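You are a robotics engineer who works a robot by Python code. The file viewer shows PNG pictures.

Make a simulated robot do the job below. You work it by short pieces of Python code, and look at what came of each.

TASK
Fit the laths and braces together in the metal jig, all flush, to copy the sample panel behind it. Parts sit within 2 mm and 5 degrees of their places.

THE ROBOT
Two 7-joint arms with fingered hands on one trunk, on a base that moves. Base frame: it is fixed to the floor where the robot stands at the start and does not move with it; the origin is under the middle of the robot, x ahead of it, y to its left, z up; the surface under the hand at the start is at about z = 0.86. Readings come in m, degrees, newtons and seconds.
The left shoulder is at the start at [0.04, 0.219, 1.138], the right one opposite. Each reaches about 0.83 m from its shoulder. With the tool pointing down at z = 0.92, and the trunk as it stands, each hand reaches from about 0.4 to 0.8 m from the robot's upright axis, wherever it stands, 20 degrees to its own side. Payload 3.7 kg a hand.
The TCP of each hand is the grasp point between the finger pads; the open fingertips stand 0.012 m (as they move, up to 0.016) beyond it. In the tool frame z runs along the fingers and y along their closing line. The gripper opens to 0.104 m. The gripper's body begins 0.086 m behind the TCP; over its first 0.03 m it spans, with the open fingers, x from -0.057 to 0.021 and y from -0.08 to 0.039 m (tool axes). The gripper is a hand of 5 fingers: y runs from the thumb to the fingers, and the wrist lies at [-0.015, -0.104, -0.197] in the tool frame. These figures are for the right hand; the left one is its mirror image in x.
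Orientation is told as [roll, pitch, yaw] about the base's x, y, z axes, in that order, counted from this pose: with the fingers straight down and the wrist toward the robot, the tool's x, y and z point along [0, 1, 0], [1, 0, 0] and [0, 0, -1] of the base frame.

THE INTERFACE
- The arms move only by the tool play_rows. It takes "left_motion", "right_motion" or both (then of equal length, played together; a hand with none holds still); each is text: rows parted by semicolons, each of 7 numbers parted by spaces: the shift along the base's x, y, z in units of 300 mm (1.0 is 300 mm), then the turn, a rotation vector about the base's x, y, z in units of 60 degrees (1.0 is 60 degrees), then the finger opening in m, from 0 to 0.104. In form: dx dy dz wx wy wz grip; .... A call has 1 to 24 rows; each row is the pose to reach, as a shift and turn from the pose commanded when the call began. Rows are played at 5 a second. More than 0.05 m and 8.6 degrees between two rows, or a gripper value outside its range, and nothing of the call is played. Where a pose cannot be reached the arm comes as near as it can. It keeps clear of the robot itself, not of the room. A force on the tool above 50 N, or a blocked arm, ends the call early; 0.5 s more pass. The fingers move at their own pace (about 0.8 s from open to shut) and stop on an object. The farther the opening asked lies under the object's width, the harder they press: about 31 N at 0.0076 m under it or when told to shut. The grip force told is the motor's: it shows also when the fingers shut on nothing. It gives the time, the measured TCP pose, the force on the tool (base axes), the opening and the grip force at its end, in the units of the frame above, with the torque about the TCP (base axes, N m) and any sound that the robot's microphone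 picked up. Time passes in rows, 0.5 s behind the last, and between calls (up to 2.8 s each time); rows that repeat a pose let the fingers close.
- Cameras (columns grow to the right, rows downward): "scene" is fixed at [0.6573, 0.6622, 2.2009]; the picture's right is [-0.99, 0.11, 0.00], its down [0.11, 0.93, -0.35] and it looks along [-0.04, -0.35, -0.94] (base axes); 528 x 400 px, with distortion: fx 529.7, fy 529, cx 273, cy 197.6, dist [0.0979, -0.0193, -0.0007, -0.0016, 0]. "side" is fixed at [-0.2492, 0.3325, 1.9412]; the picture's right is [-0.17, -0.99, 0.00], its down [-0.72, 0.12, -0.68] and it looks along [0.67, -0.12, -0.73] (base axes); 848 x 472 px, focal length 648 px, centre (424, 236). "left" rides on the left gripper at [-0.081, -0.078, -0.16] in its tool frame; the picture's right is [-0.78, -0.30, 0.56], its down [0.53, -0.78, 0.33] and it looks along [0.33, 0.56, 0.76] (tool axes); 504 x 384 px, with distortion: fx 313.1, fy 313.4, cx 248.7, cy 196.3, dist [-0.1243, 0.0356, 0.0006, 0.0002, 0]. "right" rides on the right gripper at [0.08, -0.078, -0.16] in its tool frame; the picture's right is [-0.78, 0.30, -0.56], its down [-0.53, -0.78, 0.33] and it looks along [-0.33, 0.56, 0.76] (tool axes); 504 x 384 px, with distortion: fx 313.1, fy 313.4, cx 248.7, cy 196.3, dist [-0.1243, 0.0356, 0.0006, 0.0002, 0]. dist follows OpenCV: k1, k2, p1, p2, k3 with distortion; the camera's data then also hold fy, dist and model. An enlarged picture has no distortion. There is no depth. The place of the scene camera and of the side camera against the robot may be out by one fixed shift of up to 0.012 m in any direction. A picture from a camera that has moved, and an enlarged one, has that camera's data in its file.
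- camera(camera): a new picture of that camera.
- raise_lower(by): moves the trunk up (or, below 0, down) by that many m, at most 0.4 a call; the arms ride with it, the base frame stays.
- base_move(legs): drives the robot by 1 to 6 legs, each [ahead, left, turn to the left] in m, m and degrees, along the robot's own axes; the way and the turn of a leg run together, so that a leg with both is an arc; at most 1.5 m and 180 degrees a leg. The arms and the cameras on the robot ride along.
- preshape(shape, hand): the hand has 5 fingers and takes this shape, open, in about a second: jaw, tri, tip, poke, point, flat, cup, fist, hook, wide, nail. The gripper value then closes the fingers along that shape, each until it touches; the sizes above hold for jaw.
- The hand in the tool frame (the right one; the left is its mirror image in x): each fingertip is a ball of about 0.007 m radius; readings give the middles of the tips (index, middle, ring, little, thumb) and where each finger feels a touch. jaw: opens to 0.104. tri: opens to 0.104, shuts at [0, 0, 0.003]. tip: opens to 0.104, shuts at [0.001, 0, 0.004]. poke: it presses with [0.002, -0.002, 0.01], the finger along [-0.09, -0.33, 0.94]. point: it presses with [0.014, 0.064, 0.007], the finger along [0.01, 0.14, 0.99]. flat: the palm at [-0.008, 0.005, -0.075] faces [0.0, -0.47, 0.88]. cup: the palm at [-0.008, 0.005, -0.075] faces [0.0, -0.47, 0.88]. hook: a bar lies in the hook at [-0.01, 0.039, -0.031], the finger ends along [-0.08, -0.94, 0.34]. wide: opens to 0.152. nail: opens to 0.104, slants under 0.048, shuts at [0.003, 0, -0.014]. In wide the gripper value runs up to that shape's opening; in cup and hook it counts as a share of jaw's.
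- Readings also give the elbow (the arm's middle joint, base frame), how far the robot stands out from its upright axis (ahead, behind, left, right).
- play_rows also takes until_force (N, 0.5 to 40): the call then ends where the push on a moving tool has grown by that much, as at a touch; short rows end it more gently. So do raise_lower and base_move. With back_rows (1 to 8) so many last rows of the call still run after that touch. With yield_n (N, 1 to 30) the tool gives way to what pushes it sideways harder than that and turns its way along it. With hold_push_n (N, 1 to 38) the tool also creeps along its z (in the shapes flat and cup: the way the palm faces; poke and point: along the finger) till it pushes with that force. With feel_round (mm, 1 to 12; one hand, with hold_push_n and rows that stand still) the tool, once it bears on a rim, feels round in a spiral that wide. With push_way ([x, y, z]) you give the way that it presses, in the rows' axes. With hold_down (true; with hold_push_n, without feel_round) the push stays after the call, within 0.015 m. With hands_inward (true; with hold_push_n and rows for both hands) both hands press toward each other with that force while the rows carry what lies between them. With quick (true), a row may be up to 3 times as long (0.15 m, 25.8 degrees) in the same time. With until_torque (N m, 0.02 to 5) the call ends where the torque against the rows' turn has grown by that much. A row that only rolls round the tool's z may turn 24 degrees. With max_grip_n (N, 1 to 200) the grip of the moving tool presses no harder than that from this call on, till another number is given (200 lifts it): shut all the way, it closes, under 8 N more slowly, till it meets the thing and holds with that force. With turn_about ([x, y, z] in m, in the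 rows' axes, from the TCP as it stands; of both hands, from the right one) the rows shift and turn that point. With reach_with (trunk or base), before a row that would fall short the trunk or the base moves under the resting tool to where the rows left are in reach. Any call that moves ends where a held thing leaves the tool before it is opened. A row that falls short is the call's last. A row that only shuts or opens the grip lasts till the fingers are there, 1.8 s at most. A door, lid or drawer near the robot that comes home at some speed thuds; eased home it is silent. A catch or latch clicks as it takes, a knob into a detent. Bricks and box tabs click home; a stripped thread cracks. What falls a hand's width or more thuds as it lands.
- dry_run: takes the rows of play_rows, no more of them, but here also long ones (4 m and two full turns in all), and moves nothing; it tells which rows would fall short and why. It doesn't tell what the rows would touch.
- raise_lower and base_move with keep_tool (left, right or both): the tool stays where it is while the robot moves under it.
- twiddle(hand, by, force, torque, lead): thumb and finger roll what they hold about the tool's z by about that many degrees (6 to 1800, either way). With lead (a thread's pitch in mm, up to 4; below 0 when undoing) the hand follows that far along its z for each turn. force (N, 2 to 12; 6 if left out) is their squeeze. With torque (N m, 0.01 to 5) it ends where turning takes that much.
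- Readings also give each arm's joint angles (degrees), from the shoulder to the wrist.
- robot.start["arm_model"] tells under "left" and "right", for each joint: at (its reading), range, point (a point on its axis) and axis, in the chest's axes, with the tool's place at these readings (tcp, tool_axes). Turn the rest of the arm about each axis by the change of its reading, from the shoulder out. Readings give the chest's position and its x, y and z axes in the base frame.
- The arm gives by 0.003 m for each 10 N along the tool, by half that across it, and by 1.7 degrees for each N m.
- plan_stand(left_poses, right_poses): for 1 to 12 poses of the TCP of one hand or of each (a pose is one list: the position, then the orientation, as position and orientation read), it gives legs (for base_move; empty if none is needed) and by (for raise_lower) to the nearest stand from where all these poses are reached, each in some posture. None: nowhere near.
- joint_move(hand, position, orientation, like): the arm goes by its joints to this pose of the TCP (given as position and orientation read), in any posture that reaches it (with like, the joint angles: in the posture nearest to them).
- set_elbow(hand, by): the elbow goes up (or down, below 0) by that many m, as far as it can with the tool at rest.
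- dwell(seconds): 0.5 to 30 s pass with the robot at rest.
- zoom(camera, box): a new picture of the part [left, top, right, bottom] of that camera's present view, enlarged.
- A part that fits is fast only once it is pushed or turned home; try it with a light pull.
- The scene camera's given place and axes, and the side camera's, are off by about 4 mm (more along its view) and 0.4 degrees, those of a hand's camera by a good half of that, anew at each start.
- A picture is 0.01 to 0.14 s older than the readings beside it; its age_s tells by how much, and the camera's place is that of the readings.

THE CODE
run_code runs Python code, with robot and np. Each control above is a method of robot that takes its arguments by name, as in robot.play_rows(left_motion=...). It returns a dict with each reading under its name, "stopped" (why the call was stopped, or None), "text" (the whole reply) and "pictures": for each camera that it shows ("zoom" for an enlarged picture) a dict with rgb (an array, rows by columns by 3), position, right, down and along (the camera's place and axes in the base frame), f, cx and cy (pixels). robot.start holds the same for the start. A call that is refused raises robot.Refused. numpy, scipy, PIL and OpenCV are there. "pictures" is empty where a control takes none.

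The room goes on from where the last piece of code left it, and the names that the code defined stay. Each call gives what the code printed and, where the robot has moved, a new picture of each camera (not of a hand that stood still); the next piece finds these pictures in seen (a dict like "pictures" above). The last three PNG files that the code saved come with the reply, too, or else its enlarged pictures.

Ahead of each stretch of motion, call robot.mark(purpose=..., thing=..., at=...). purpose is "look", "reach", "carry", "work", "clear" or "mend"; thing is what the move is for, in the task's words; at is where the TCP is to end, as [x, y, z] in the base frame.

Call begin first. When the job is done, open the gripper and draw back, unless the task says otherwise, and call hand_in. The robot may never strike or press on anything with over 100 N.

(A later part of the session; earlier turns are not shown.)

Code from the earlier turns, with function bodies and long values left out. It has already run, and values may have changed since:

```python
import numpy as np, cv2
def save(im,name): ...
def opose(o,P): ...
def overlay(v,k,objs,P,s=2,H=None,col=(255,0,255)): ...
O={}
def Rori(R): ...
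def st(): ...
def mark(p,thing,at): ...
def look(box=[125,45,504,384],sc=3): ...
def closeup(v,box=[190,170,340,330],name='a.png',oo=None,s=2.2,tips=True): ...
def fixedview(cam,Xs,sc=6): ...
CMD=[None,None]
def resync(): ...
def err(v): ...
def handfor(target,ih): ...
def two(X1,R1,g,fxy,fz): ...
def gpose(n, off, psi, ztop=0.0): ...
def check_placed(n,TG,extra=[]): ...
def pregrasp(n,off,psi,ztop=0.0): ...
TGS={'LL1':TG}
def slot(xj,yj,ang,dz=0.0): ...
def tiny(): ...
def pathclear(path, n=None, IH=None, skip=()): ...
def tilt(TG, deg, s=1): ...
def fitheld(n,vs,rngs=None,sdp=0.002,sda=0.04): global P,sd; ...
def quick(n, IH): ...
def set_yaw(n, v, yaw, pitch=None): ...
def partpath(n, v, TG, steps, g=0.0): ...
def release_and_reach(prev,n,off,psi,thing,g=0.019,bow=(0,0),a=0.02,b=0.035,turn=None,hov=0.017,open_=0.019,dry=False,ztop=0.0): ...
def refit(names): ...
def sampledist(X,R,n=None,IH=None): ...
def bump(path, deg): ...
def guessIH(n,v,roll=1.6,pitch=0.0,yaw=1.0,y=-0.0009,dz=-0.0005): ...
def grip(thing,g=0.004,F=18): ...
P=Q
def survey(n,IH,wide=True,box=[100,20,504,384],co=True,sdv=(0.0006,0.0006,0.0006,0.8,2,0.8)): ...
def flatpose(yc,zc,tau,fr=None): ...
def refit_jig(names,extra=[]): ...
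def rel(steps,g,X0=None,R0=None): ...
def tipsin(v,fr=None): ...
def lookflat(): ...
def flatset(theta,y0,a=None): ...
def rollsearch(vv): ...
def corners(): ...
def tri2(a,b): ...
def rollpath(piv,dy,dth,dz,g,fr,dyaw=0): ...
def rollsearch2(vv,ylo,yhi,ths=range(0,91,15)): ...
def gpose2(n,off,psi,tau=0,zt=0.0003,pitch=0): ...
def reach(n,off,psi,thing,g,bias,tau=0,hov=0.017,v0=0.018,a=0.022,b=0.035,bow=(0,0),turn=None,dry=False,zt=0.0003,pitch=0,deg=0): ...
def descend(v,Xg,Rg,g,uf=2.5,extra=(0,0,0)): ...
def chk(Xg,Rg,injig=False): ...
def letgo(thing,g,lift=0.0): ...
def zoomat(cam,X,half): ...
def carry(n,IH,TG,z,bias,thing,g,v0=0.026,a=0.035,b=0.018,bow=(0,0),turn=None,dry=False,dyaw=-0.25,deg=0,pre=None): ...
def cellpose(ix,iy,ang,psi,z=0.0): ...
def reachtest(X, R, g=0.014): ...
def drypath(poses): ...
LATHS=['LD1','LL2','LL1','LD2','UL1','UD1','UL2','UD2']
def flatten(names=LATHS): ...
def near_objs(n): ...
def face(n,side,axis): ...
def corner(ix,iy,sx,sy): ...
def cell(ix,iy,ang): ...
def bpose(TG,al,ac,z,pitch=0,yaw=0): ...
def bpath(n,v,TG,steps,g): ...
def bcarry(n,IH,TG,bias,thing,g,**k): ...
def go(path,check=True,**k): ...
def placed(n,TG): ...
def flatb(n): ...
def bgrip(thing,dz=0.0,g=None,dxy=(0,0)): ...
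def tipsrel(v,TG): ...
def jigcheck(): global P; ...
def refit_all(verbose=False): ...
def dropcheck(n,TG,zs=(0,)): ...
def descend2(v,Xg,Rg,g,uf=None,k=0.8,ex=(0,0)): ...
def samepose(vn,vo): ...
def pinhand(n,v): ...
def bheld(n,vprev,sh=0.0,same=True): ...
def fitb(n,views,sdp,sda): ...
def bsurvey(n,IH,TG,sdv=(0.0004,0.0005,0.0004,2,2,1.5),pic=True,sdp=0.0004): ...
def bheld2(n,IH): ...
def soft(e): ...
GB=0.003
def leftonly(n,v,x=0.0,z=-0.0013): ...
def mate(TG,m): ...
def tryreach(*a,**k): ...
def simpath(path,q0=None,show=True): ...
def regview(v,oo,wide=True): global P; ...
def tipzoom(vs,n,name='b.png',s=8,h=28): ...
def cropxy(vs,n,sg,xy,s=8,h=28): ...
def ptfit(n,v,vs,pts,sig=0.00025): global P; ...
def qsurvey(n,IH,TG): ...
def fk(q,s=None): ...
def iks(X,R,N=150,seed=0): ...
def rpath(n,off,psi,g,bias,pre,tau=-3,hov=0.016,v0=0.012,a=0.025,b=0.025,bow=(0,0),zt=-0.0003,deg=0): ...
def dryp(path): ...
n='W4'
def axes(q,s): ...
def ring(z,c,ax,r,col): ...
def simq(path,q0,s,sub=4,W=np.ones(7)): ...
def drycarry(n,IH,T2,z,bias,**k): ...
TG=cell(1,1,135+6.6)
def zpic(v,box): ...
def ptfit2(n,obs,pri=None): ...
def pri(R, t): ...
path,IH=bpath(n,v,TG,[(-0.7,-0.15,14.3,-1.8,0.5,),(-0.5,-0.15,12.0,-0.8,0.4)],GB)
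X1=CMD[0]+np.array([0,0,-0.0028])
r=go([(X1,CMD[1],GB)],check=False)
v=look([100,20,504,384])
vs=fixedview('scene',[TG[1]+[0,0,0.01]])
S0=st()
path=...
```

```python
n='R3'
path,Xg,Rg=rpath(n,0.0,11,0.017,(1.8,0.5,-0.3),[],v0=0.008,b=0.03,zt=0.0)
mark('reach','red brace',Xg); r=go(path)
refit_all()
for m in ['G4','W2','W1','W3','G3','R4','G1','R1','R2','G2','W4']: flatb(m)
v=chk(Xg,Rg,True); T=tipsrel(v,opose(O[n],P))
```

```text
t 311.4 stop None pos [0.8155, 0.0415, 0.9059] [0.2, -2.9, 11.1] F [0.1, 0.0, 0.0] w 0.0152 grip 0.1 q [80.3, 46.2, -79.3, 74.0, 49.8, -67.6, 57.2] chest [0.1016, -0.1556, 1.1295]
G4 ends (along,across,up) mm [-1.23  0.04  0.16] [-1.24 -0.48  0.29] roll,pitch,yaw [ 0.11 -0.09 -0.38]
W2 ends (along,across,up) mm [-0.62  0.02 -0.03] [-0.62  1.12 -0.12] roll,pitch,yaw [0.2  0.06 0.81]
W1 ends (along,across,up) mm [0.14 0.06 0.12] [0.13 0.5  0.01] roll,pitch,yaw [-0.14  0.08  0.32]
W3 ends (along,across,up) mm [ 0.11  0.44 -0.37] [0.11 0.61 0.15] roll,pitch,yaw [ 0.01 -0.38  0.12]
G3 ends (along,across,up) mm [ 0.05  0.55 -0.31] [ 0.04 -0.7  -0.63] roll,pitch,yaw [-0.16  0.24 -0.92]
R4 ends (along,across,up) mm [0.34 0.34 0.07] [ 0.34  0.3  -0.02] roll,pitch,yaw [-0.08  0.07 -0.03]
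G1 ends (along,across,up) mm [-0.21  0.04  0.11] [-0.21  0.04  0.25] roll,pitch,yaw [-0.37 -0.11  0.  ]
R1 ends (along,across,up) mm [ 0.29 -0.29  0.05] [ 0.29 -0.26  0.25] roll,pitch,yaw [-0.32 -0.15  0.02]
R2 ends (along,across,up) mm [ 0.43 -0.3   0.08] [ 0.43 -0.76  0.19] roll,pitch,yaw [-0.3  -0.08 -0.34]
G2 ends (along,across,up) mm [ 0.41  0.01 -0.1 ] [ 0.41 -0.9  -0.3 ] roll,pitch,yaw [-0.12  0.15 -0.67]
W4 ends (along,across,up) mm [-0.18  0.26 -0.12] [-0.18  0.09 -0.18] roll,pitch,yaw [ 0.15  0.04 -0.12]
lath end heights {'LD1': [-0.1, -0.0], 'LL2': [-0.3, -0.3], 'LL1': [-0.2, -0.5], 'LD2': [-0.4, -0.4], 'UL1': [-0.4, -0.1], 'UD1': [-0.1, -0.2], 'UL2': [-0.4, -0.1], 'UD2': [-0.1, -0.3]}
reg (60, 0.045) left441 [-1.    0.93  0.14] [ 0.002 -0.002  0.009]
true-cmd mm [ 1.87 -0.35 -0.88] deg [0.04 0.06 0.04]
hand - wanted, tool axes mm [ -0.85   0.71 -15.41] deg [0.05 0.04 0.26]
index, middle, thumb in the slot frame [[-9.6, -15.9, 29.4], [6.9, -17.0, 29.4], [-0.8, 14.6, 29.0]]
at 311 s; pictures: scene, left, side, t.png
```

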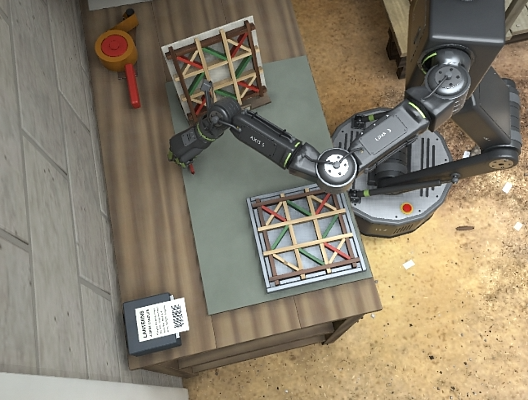

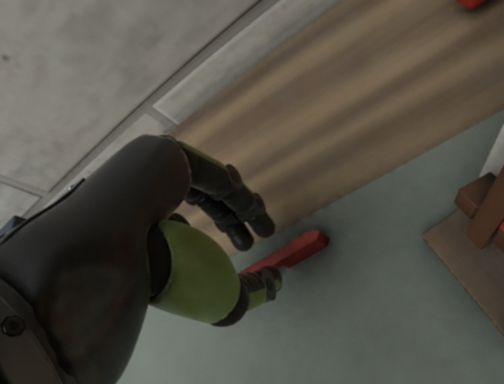

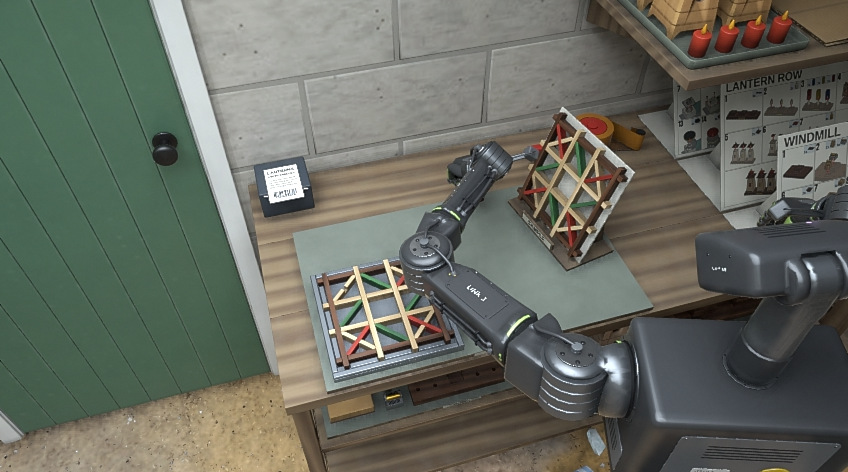

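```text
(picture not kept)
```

```python
mark('reach','red brace',Xg); descend2(v,Xg,Rg,0.017,k=0.4,ex=(0.7,-0.3))
v=chk(Xg,Rg,True); T=tipsrel(v,opose(O[n],P)); closeup(v,[200,170,370,320],'a.png',[O[n]],1.6)
```

```text
t 312.6 stop None pos [0.8163, 0.0434, 0.8909] [0.2, -2.9, 11.0] F [0.5, 0.0, 0.2] w 0.0152 grip 0.1 q [78.7, 46.3, -79.5, 73.7, 48.8, -66.1, 57.8] chest [0.1016, -0.1556, 1.1295]
reg (68, 0.041) left442 [-0.57  1.45  0.94] [-0.004  0.002  0.011]
true-cmd mm [ 1.05  1.06 -0.35] deg [ 0.04  0.02 -0.28]
hand - wanted, tool axes mm [1.11 0.09 0.11] deg [-0.04 -0.02  0.32]
index, middle, thumb in the slot frame [[-7.7, -16.1, 13.9], [8.8, -17.2, 13.9], [1.2, 14.4, 13.5]]
at 313 s; pictures: scene, left, side, t.png, a.png
```

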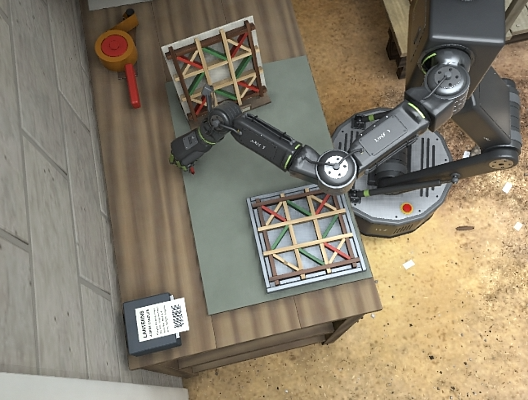

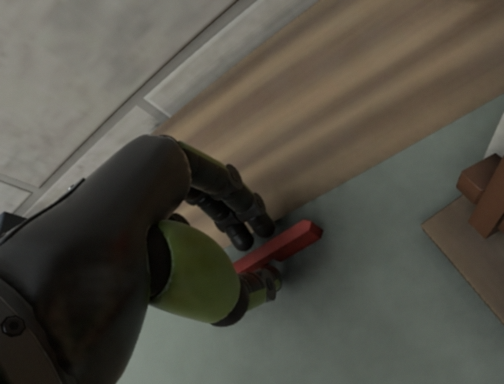

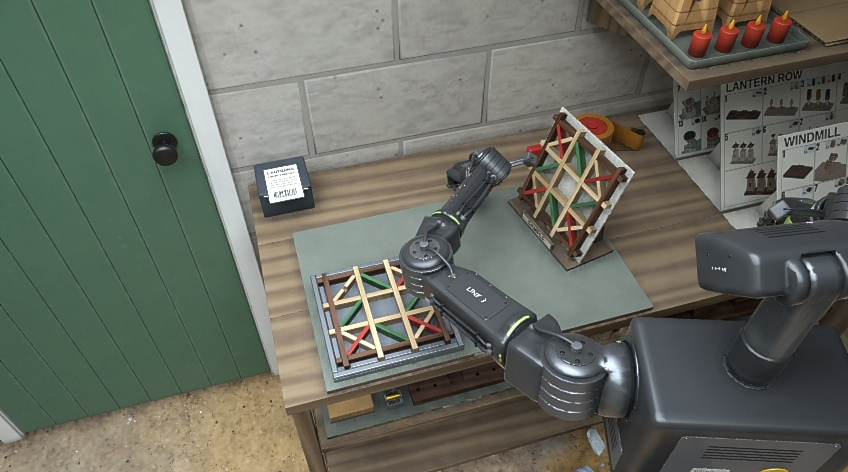

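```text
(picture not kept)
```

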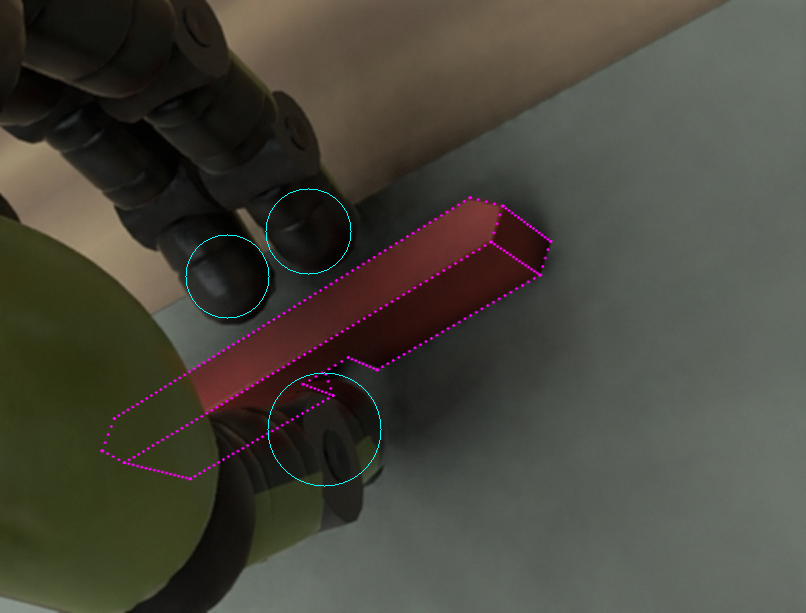

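```python
bgrip('red brace',-0.5)
v,IH=bheld(n,v,same=True)
TG=cell(1,1,45+6.6); TGS[n]=TG; d=mate(TG,'W4'); T2=bpose(TG,-1.5,0,0,5); S0=st()
```

```text
t 314.3 stop None pos [0.8164, 0.0437, 0.8906] [0.2, -2.9, 11.1] F [-0.3, 0.2, 0.7] w 0.0064 grip 15.3 q [78.6, 46.3, -79.5, 73.7, 48.8, -66.0, 57.8] chest [0.1016, -0.1556, 1.1295]
   | left_mean force: [0.02, 0.27, 0.02]
   | left_touch: [[-0.0087, 0.006, 0.0028], [0.0106, 0.0048, 0.0025], -, -, [0.001, -0.003, 0.0025]]
   | right_mean force: [0.09, 0.05, 0.06]
[[-7.3 10.   4.3]
 [10.1  9.8  2.9]
 [ 0.3 -8.3  1.9]]
fit R3 [('left', 94, 0.094), ('scene', 98, 0.123), ('side', 59, 0.367)] sd [0.08 0.13 0.18] [0.12 0.34 0.35]
in hand: top [-1.3  -0.62 -1.43] roll,pitch,yaw [4.37 0.26 3.15]
diagonal 79.27 play +- 0.77 centre off nominal [ 0.34 -0.09]
light brace centre in the red slot (along, across) [-0.11  0.28] angle 90.46
at 314 s; pictures: scene, left, side, t.png, a.png
```

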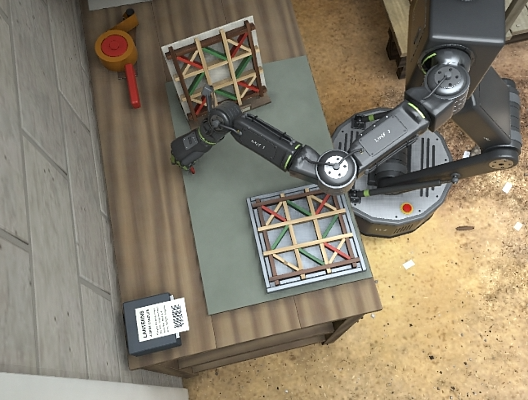

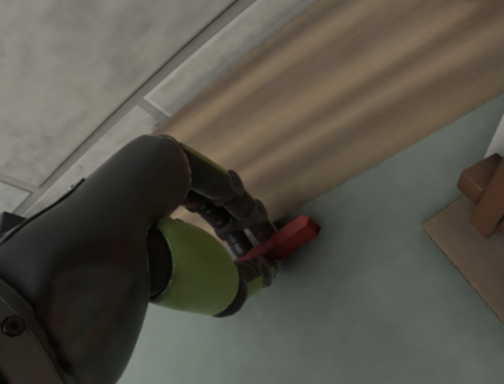

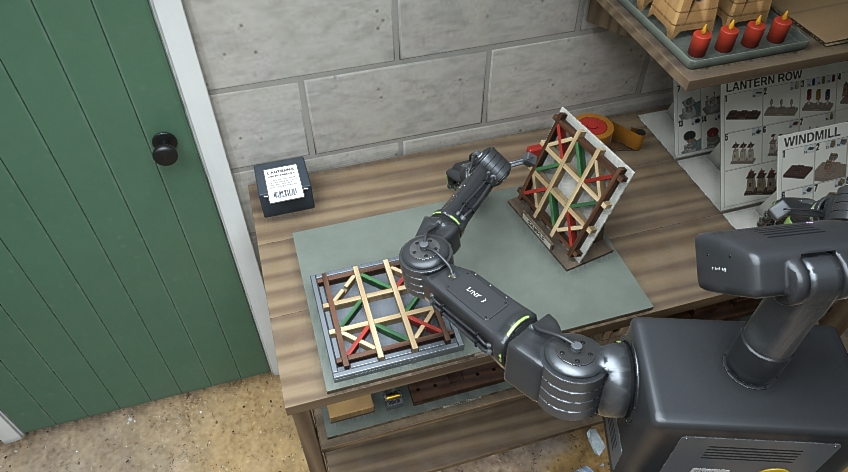

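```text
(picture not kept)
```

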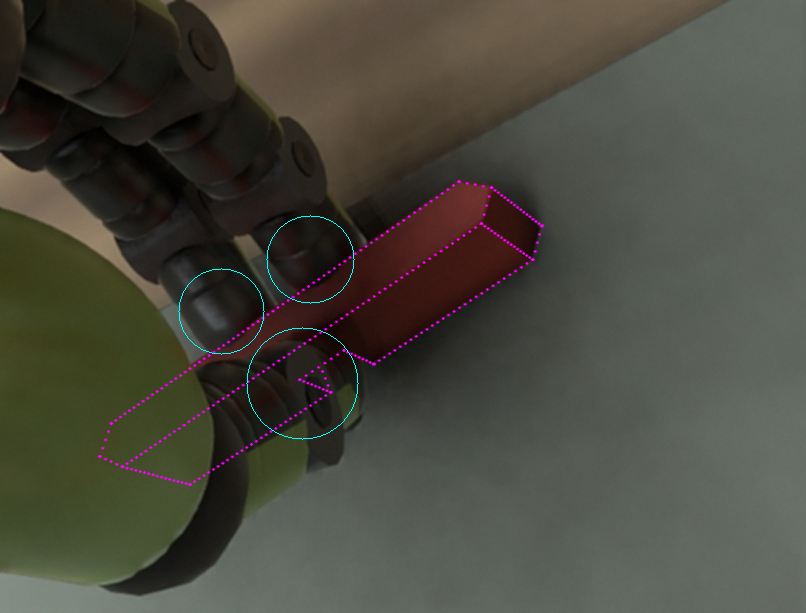

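```python
kw=dict(v0=0.012,a=0.035,b=0.02)
path,res,cl=drycarry(n,IH,T2,0.024,(1.8,0.5,-0.3),**kw); print(res,[sampledist(X,R,n,IH) for X,R,g in path[:6]]); print(cl)
o=simq(path,S0['left_joint angles'],S0); print([np.round(e,2).tolist() for q,e in o[::2]],np.round(o[-1][0])); print(np.round(Rori(path[-1][1]),1)); tiny()
```

```text
every row is in reach [46, 60, 89, 128, 166, 205]
clear :99 :99 :99 :99 :99 :99 jig:31 UD2:20 UL2:18 LD2:15 LD2:13 LD2:9 LD2:3
[[0.46, 0.21, 1.09], [0.42, 0.26, 1.1], [0.36, 0.31, 1.11], [0.3, 0.35, 1.13], [0.26, 0.36, 1.14], [0.24, 0.36, 1.14], [0.24, 0.36, 1.14]] [ 74.  97. -80.  68. 134. -68. -66.]
[ -4.6  -4.6 -41.8]
at 314 s; pictures: scene, side, t.png
```

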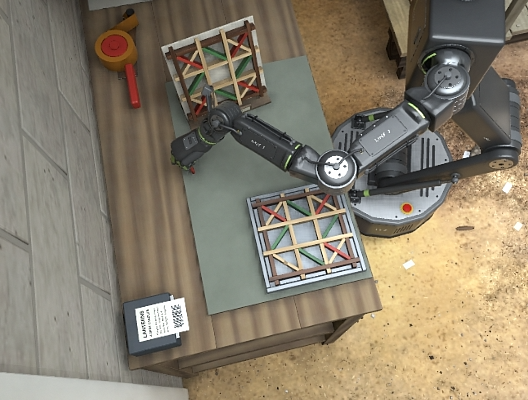

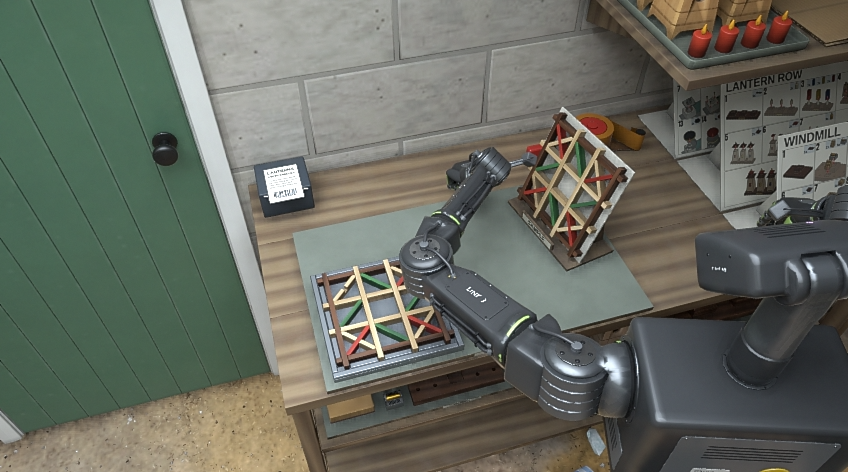

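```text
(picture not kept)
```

```python
carry(n,IH,T2,0.024,(1.8,1.0,-0.3),'red brace',GB,dyaw=1.2,**kw)
v,vs,vd,IH,e,w=bsurvey(n,IH,TG,sdv=(0.0006,0.0006,0.0006,2,3,2)); tipzoom(vs,n)
```

```text
13 rows
clear :99 :99 :99 :99 :99 :99 jig:31 UD2:21 UL2:18 LD2:15 LD2:13 LD2:9 LD2:3
t 318.1 stop None pos [0.5924, 0.3546, 0.9257] [-4.8, -4.4, -40.5] F [0.5, -1.3, 0.7] w 0.0048 grip 8.6 q [70.0, 97.0, -77.3, 69.0, 134.1, -66.6, -64.3] chest [0.1013, -0.1545, 1.1298]
   | left_touch: [[-0.0089, 0.0051, 0.0035], [0.0095, 0.0048, 0.0023], -, -, [0.001, -0.0025, 0.0025]]
reg (1258, 0.097) left446 [ 1.74 -0.31 -0.04] [ 0.072  0.114 -0.026]
true-cmd mm [ 4.14 -0.7   0.27] deg [-0.19  0.26 -0.26]
fit R3 [('left', 95, 0.157), ('side', 140, 0.1)] sd [0.21 0.12 0.29] [0.21 0.32 0.32]
in hand: top [-1.44 -1.26 -1.45] roll,pitch,yaw [ 2.63 -1.34 -0.3 ]
R3 ends (along,across,up) mm [-0.97 -1.17 26.96] [-1.19 -4.46 22.11] roll,pitch,yaw [-1.88  3.62 -2.37]
at 318 s; pictures: scene, left, side, t.png, a.png, b.png
```

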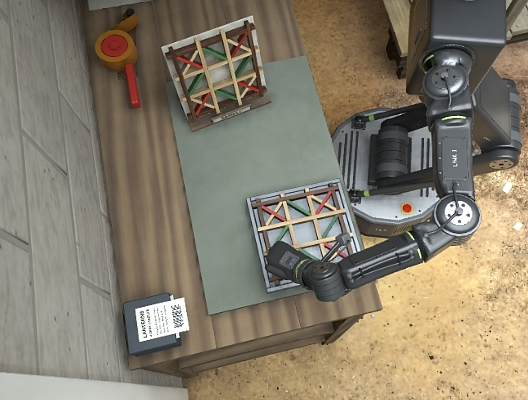

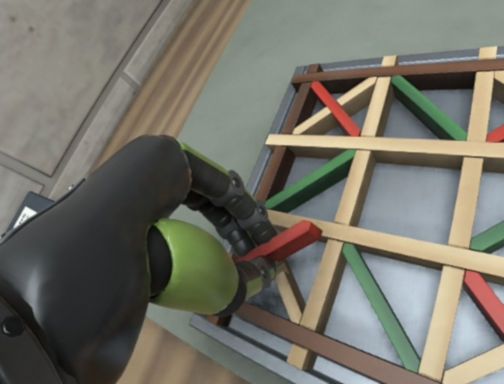

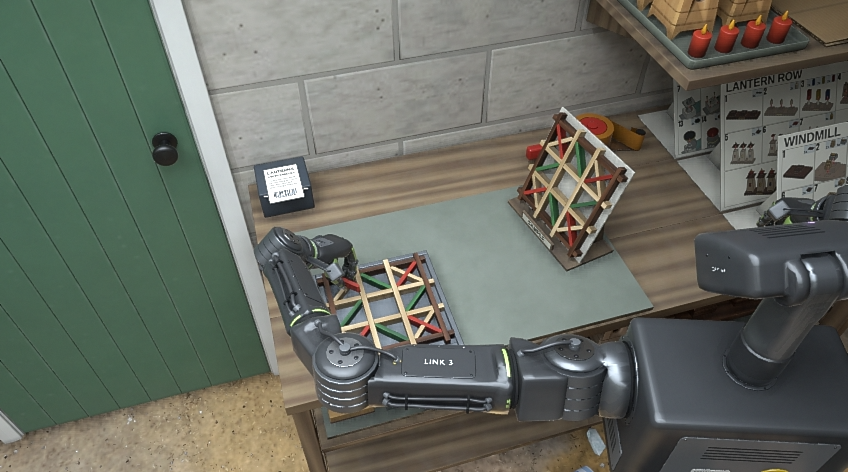

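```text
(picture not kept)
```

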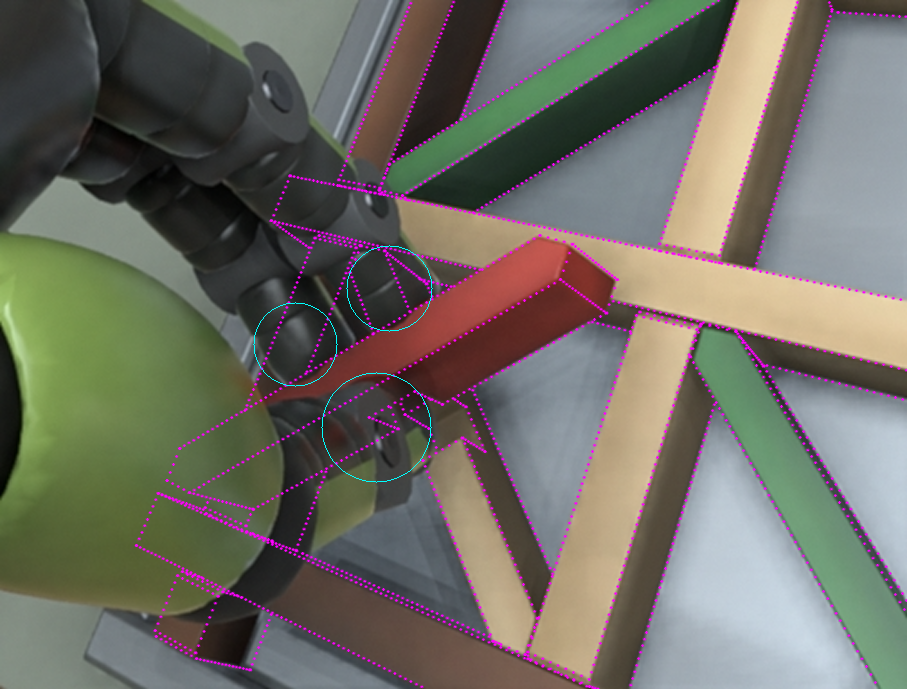

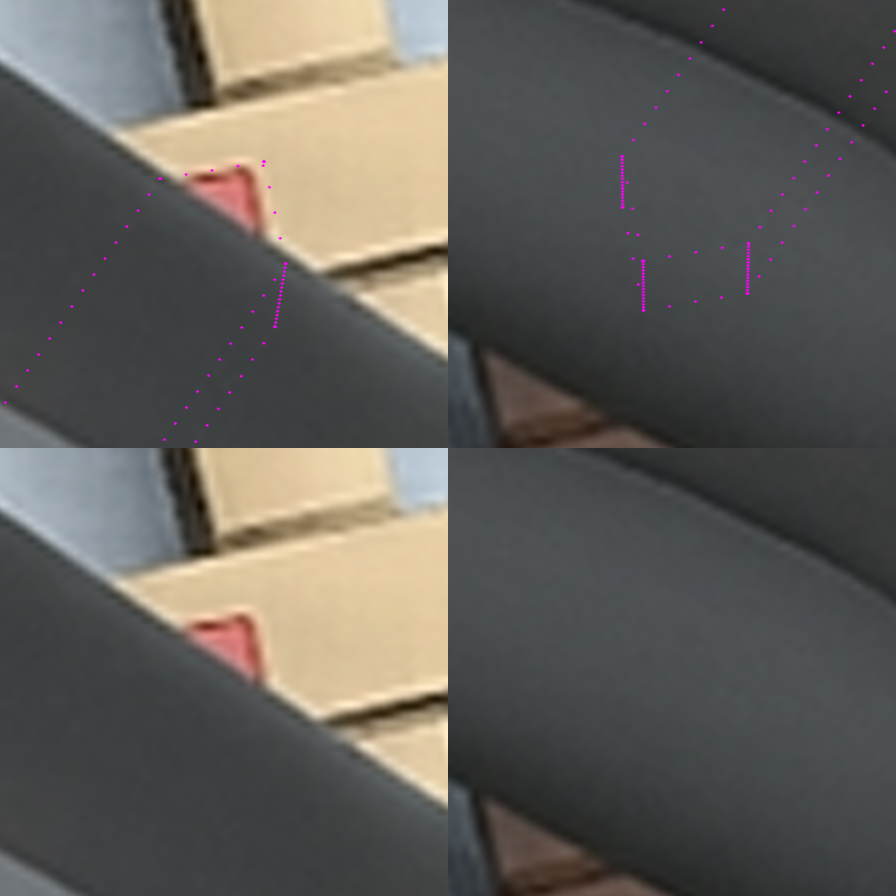

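```python
im=overlay(vd,0,[O[n]],P,1.6); save(im,'b.png')
closeup(v,[230,195,340,295],'a.png',[O[n]],2,tips=False)
```

```text
at 318 s; pictures: b.png, a.png
```

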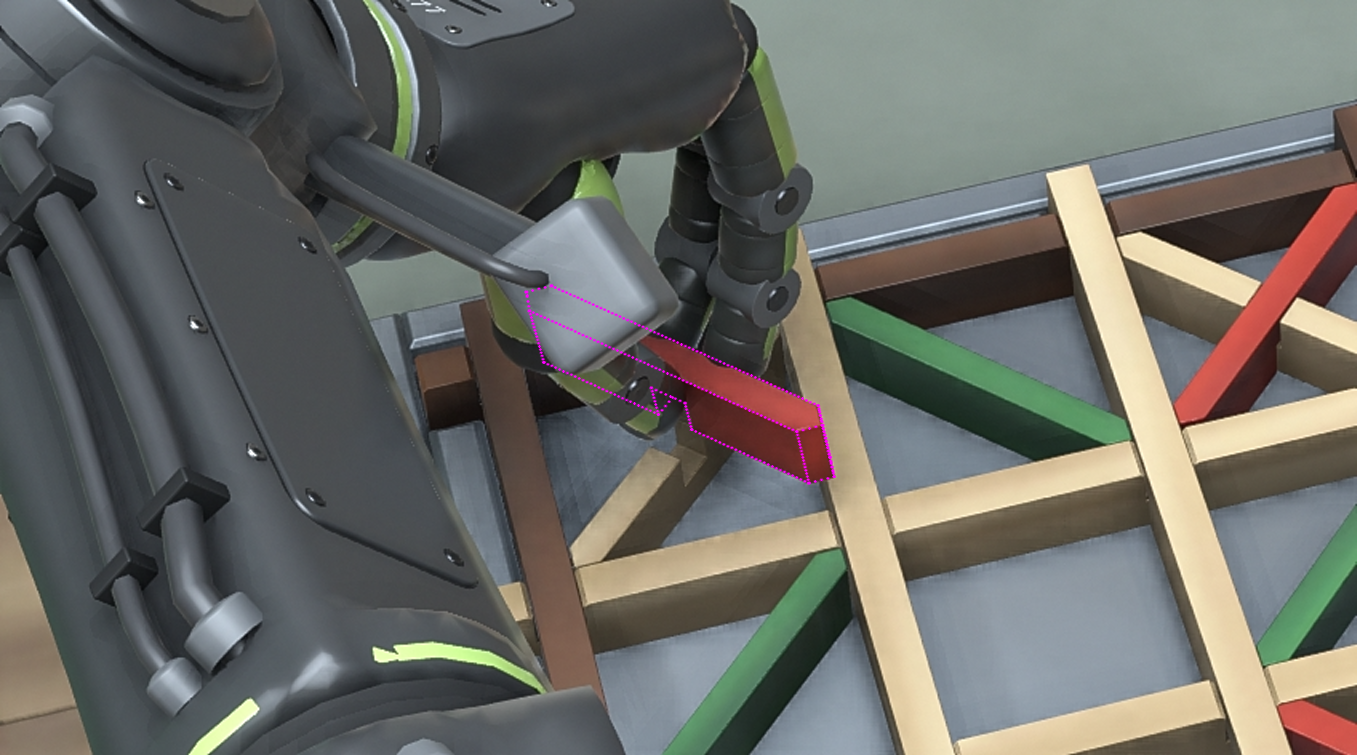

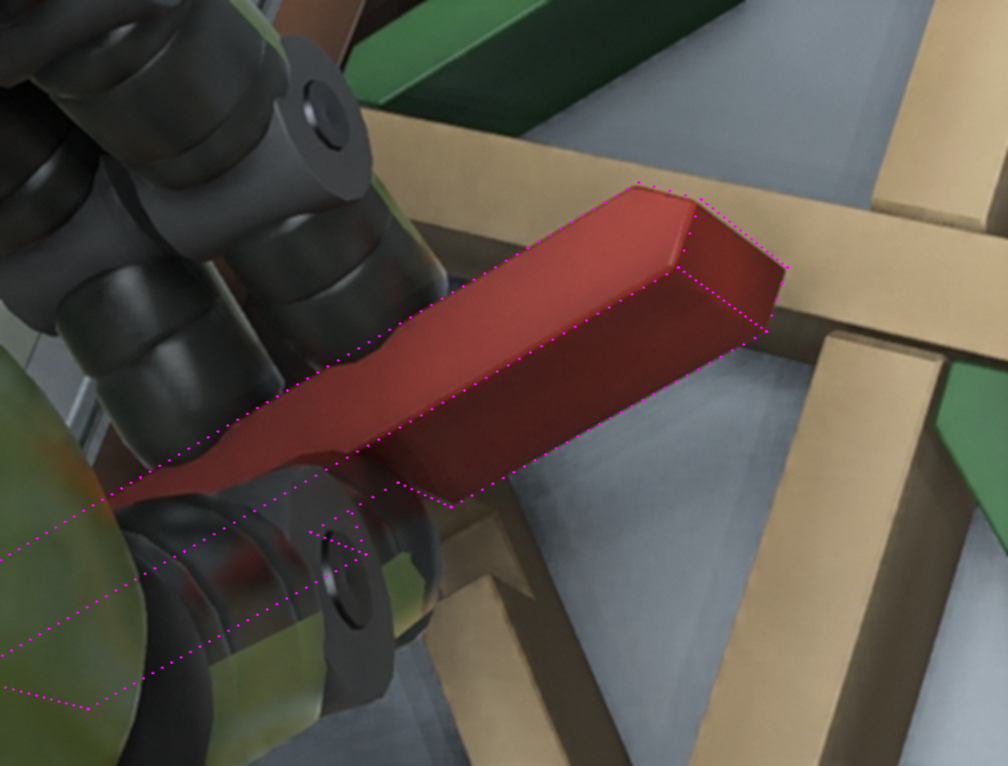

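```python
path,IH=bpath(n,v,TG,[(-1.1,-0.2,23.2,4.5),(-1.1,-0.1,20,4.5),(-1.0,-0.1,16.8,4.5),(1.0,-0.1,16.6,4.5)],GB)
mark('carry','red brace',handfor(TG,IH)[0]); r=go(path,check=False,until_force=3)
if r['stopped']: resync()
v,vs,vd,IH2,e,w=bsurvey(n,IH,TG); im=overlay(vd,0,[O[n]],P,1.6); save(im,'b.png')
```

```text
t 319.4 stop None pos [0.591, 0.3585, 0.9173] [-5.6, -2.8, -38.4] F [0.5, 0.4, -0.5] w 0.0057 grip 12.1 q [69.2, 96.7, -77.4, 69.0, 132.7, -65.8, -61.7] chest [0.1012, -0.1545, 1.1298]
   | left_touch: [[-0.0089, 0.0058, 0.0034], [0.0077, 0.0049, 0.0033], -, -, [0.001, -0.0033, 0.0034]]
reg (1222, 0.102) left449 [1.21 0.37 0.45] [ 0.059  0.086 -0.087]
true-cmd mm [ 3.06 -0.59  0.26] deg [-0.16  0.09 -0.46]
fit R3 [('left', 93, 0.063), ('side', 131, 0.056)] sd [0.17 0.12 0.25] [0.23 0.3  0.36]
in hand: top [-0.83 -0.69 -0.21] roll,pitch,yaw [ 2.17 -0.08 -0.55]
R3 ends (along,across,up) mm [ 0.74  0.35 19.15] [ 0.37 -0.31 11.55] roll,pitch,yaw [-0.57  5.61 -0.46]
at 319 s; pictures: scene, left, side, t.png, a.png, b.png
```

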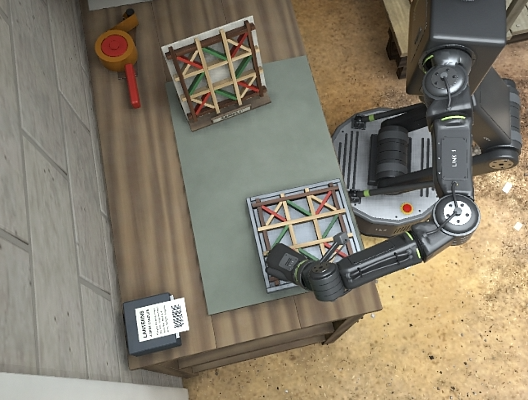

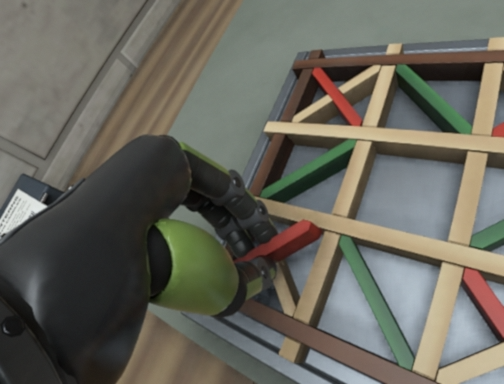

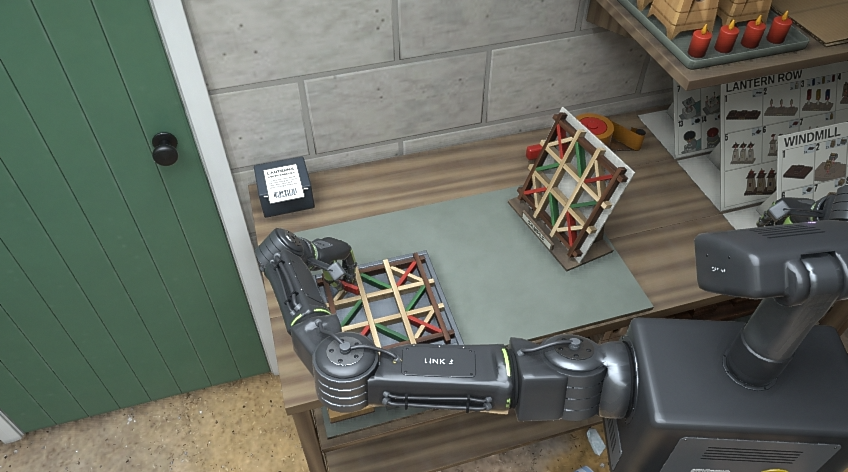

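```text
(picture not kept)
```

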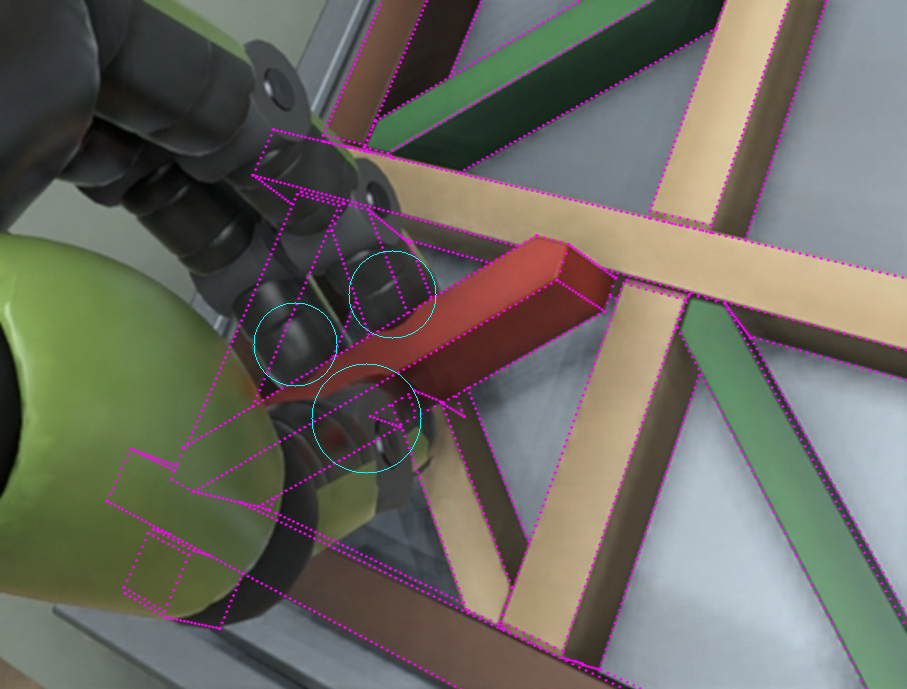

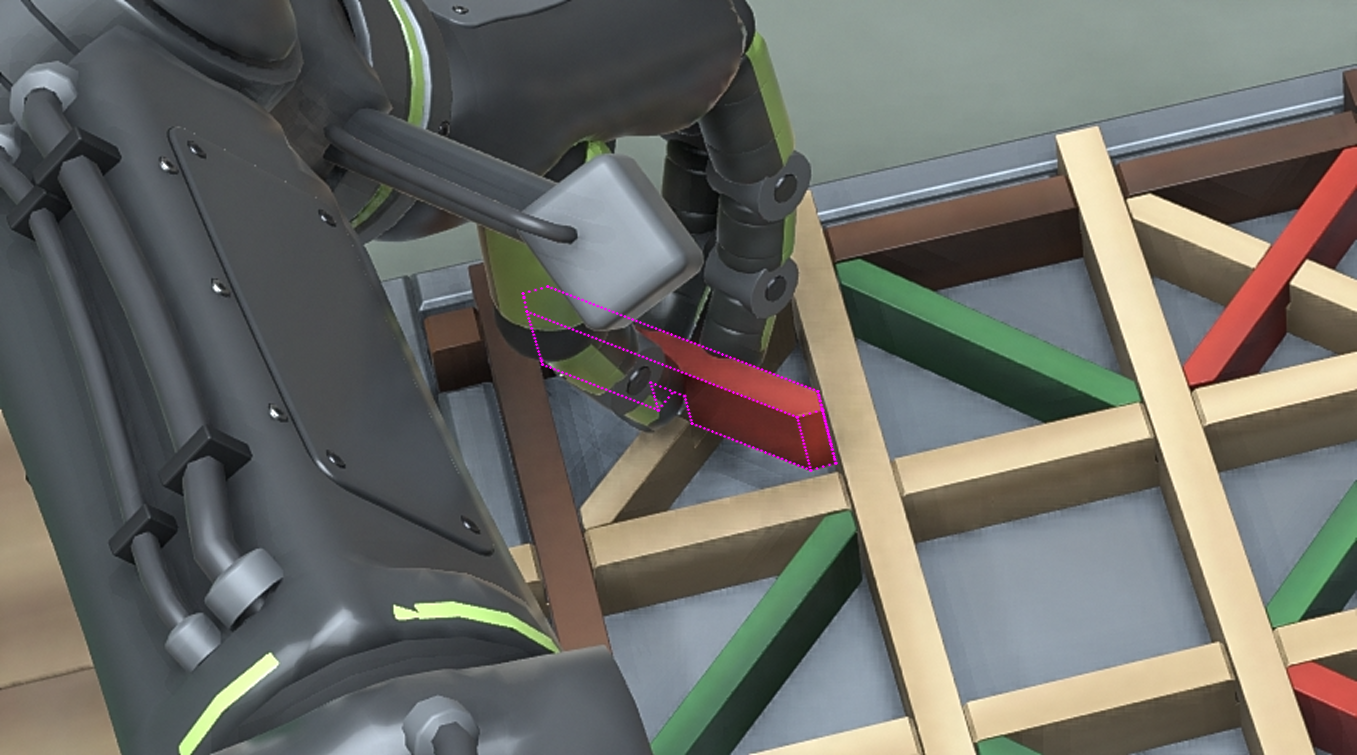

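```python
path,IH=bpath(n,v,TG,[(0.5,0.05,14.3,3),(0.3,0.1,12.8,0.3)],GB)
mark('carry','red brace',handfor(TG,IH)[0]); r=go(path,check=False,until_force=3)
if r['stopped']: resync()
v,vs,vd,IH2,e,w=bsurvey(n,IH,TG); T=tipsrel(v,TG)
```

```text
t 320.2 stop None pos [0.5891, 0.3567, 0.9156] [-0.1, -2.1, -37.9] F [0.6, -0.5, 1.0] w 0.0055 grip 10.2 q [68.5, 100.1, -77.8, 76.5, 129.2, -58.6, -60.2] chest [0.1009, -0.1545, 1.1298]
   | left_touch: [[-0.0085, 0.0042, 0.0023], [0.0087, 0.005, 0.0032], -, -, [0.0001, -0.0043, 0.0032]]
reg (1151, 0.1) left452 [ 0.74 -0.42  0.42] [-0.028  0.084 -0.029]
true-cmd mm [ 3.15 -0.95  0.57] deg [ 0.06 -0.06 -0.25]
fit R3 [('left', 89, 0.056), ('side', 122, 0.122)] sd [0.21 0.11 0.28] [0.21 0.32 0.37]
in hand: top [-0.3  -0.64  0.61] roll,pitch,yaw [ 2.9  -0.09 -0.51]
R3 ends (along,across,up) mm [ 0.69 -0.21 12.31] [ 0.69  0.13 12.26] roll,pitch,yaw [0.74 0.03 0.25]
index, middle, thumb in the slot frame [[-8.7, -9.7, 27.6], [10.0, -11.6, 26.3], [1.6, 7.6, 26.9]]
at 320 s; pictures: scene, left, side, t.png, a.png
```

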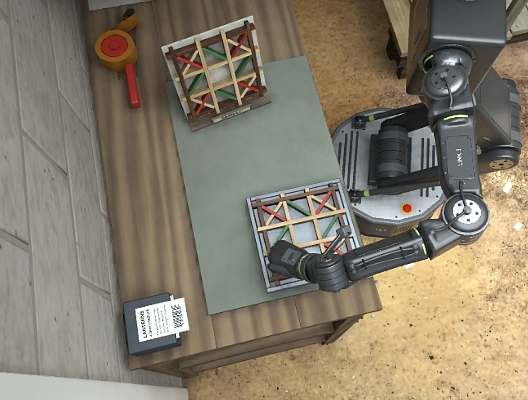

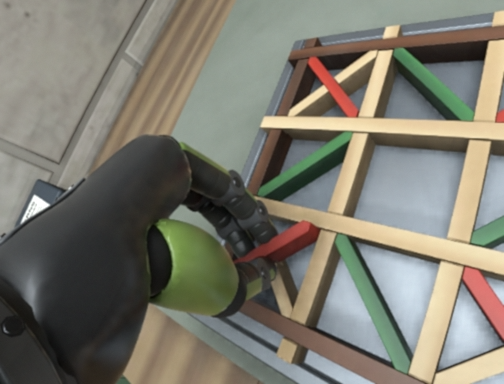

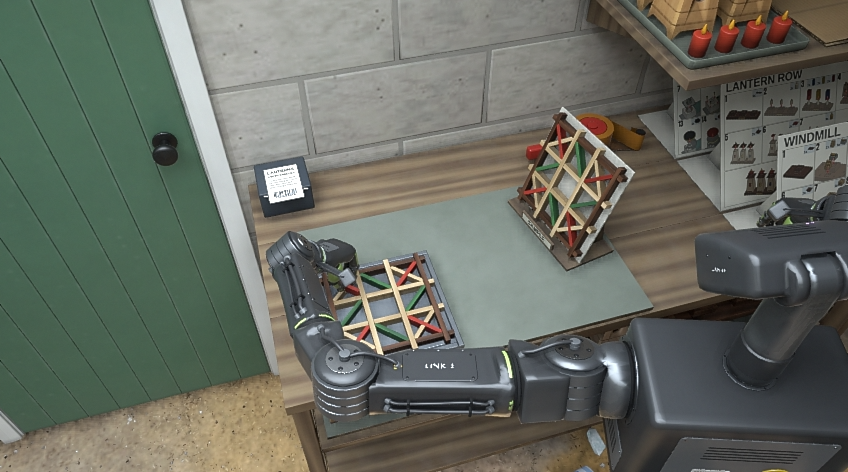

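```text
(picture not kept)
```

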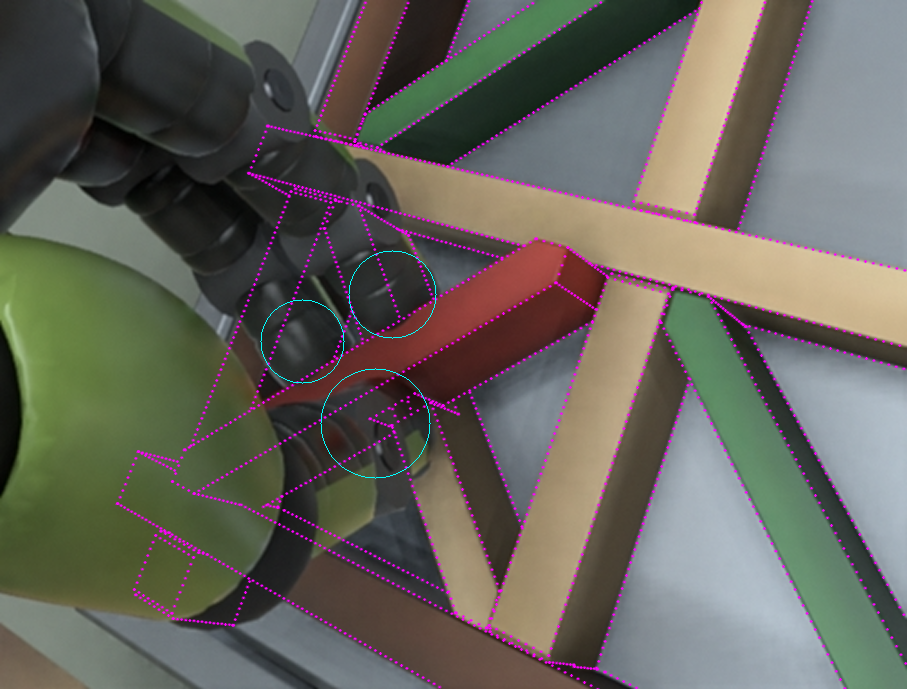

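```python
letgo('red brace',0.015,0.001); placed(n,TG)
v=look([100,20,504,384]); regview(v,near_objs(n)); err(v); tiny()
closeup(v,[230,190,350,300],'a.png',[O[n],O['W4']],2.2,tips=False)
vd=fixedview('side',[TG[1]+[0,0,0.01]]); save(overlay(vd,0,[O[n]],P,1.6),'b.png')
```

```text
t 320.8 stop None pos [0.5887, 0.3567, 0.9161] [-0.1, -2.1, -37.9] F [-1.1, 0.3, -1.0] w 0.0097 grip 0.1 q [68.6, 100.2, -77.8, 76.6, 129.2, -58.6, -60.1] chest [0.1011, -0.1545, 1.1298]
reg (1179, 0.102) left455 [ 1.24 -1.12 -0.72] [ 0.06   0.052 -0.114]
true-cmd mm [ 2.88 -1.06  0.08] deg [-0.   -0.04 -0.24]
at 321 s; pictures: scene, left, side, t.png, a.png, b.png
```

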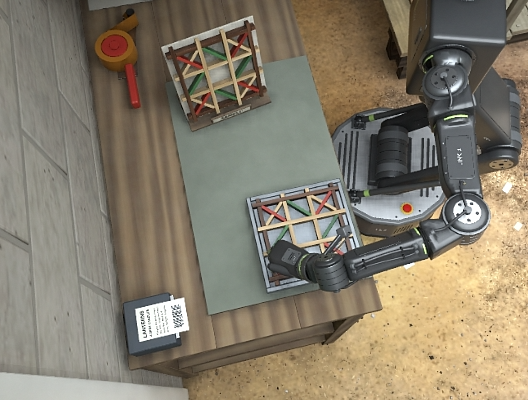

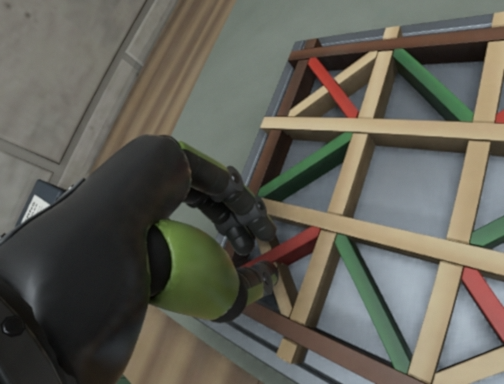

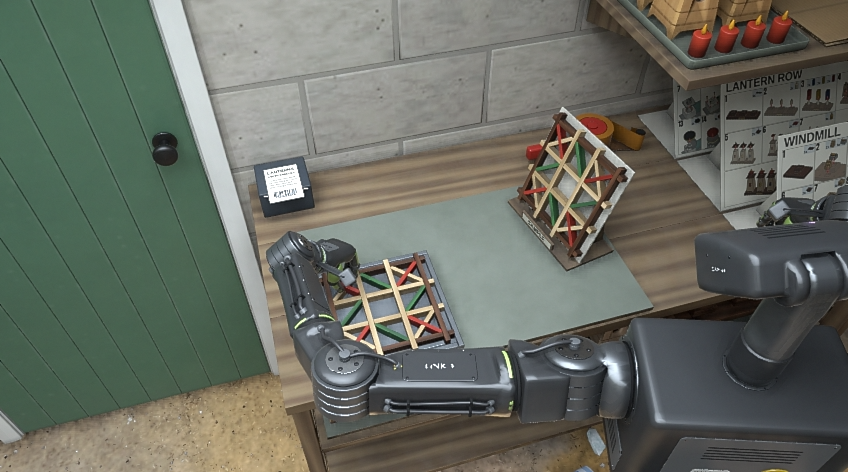

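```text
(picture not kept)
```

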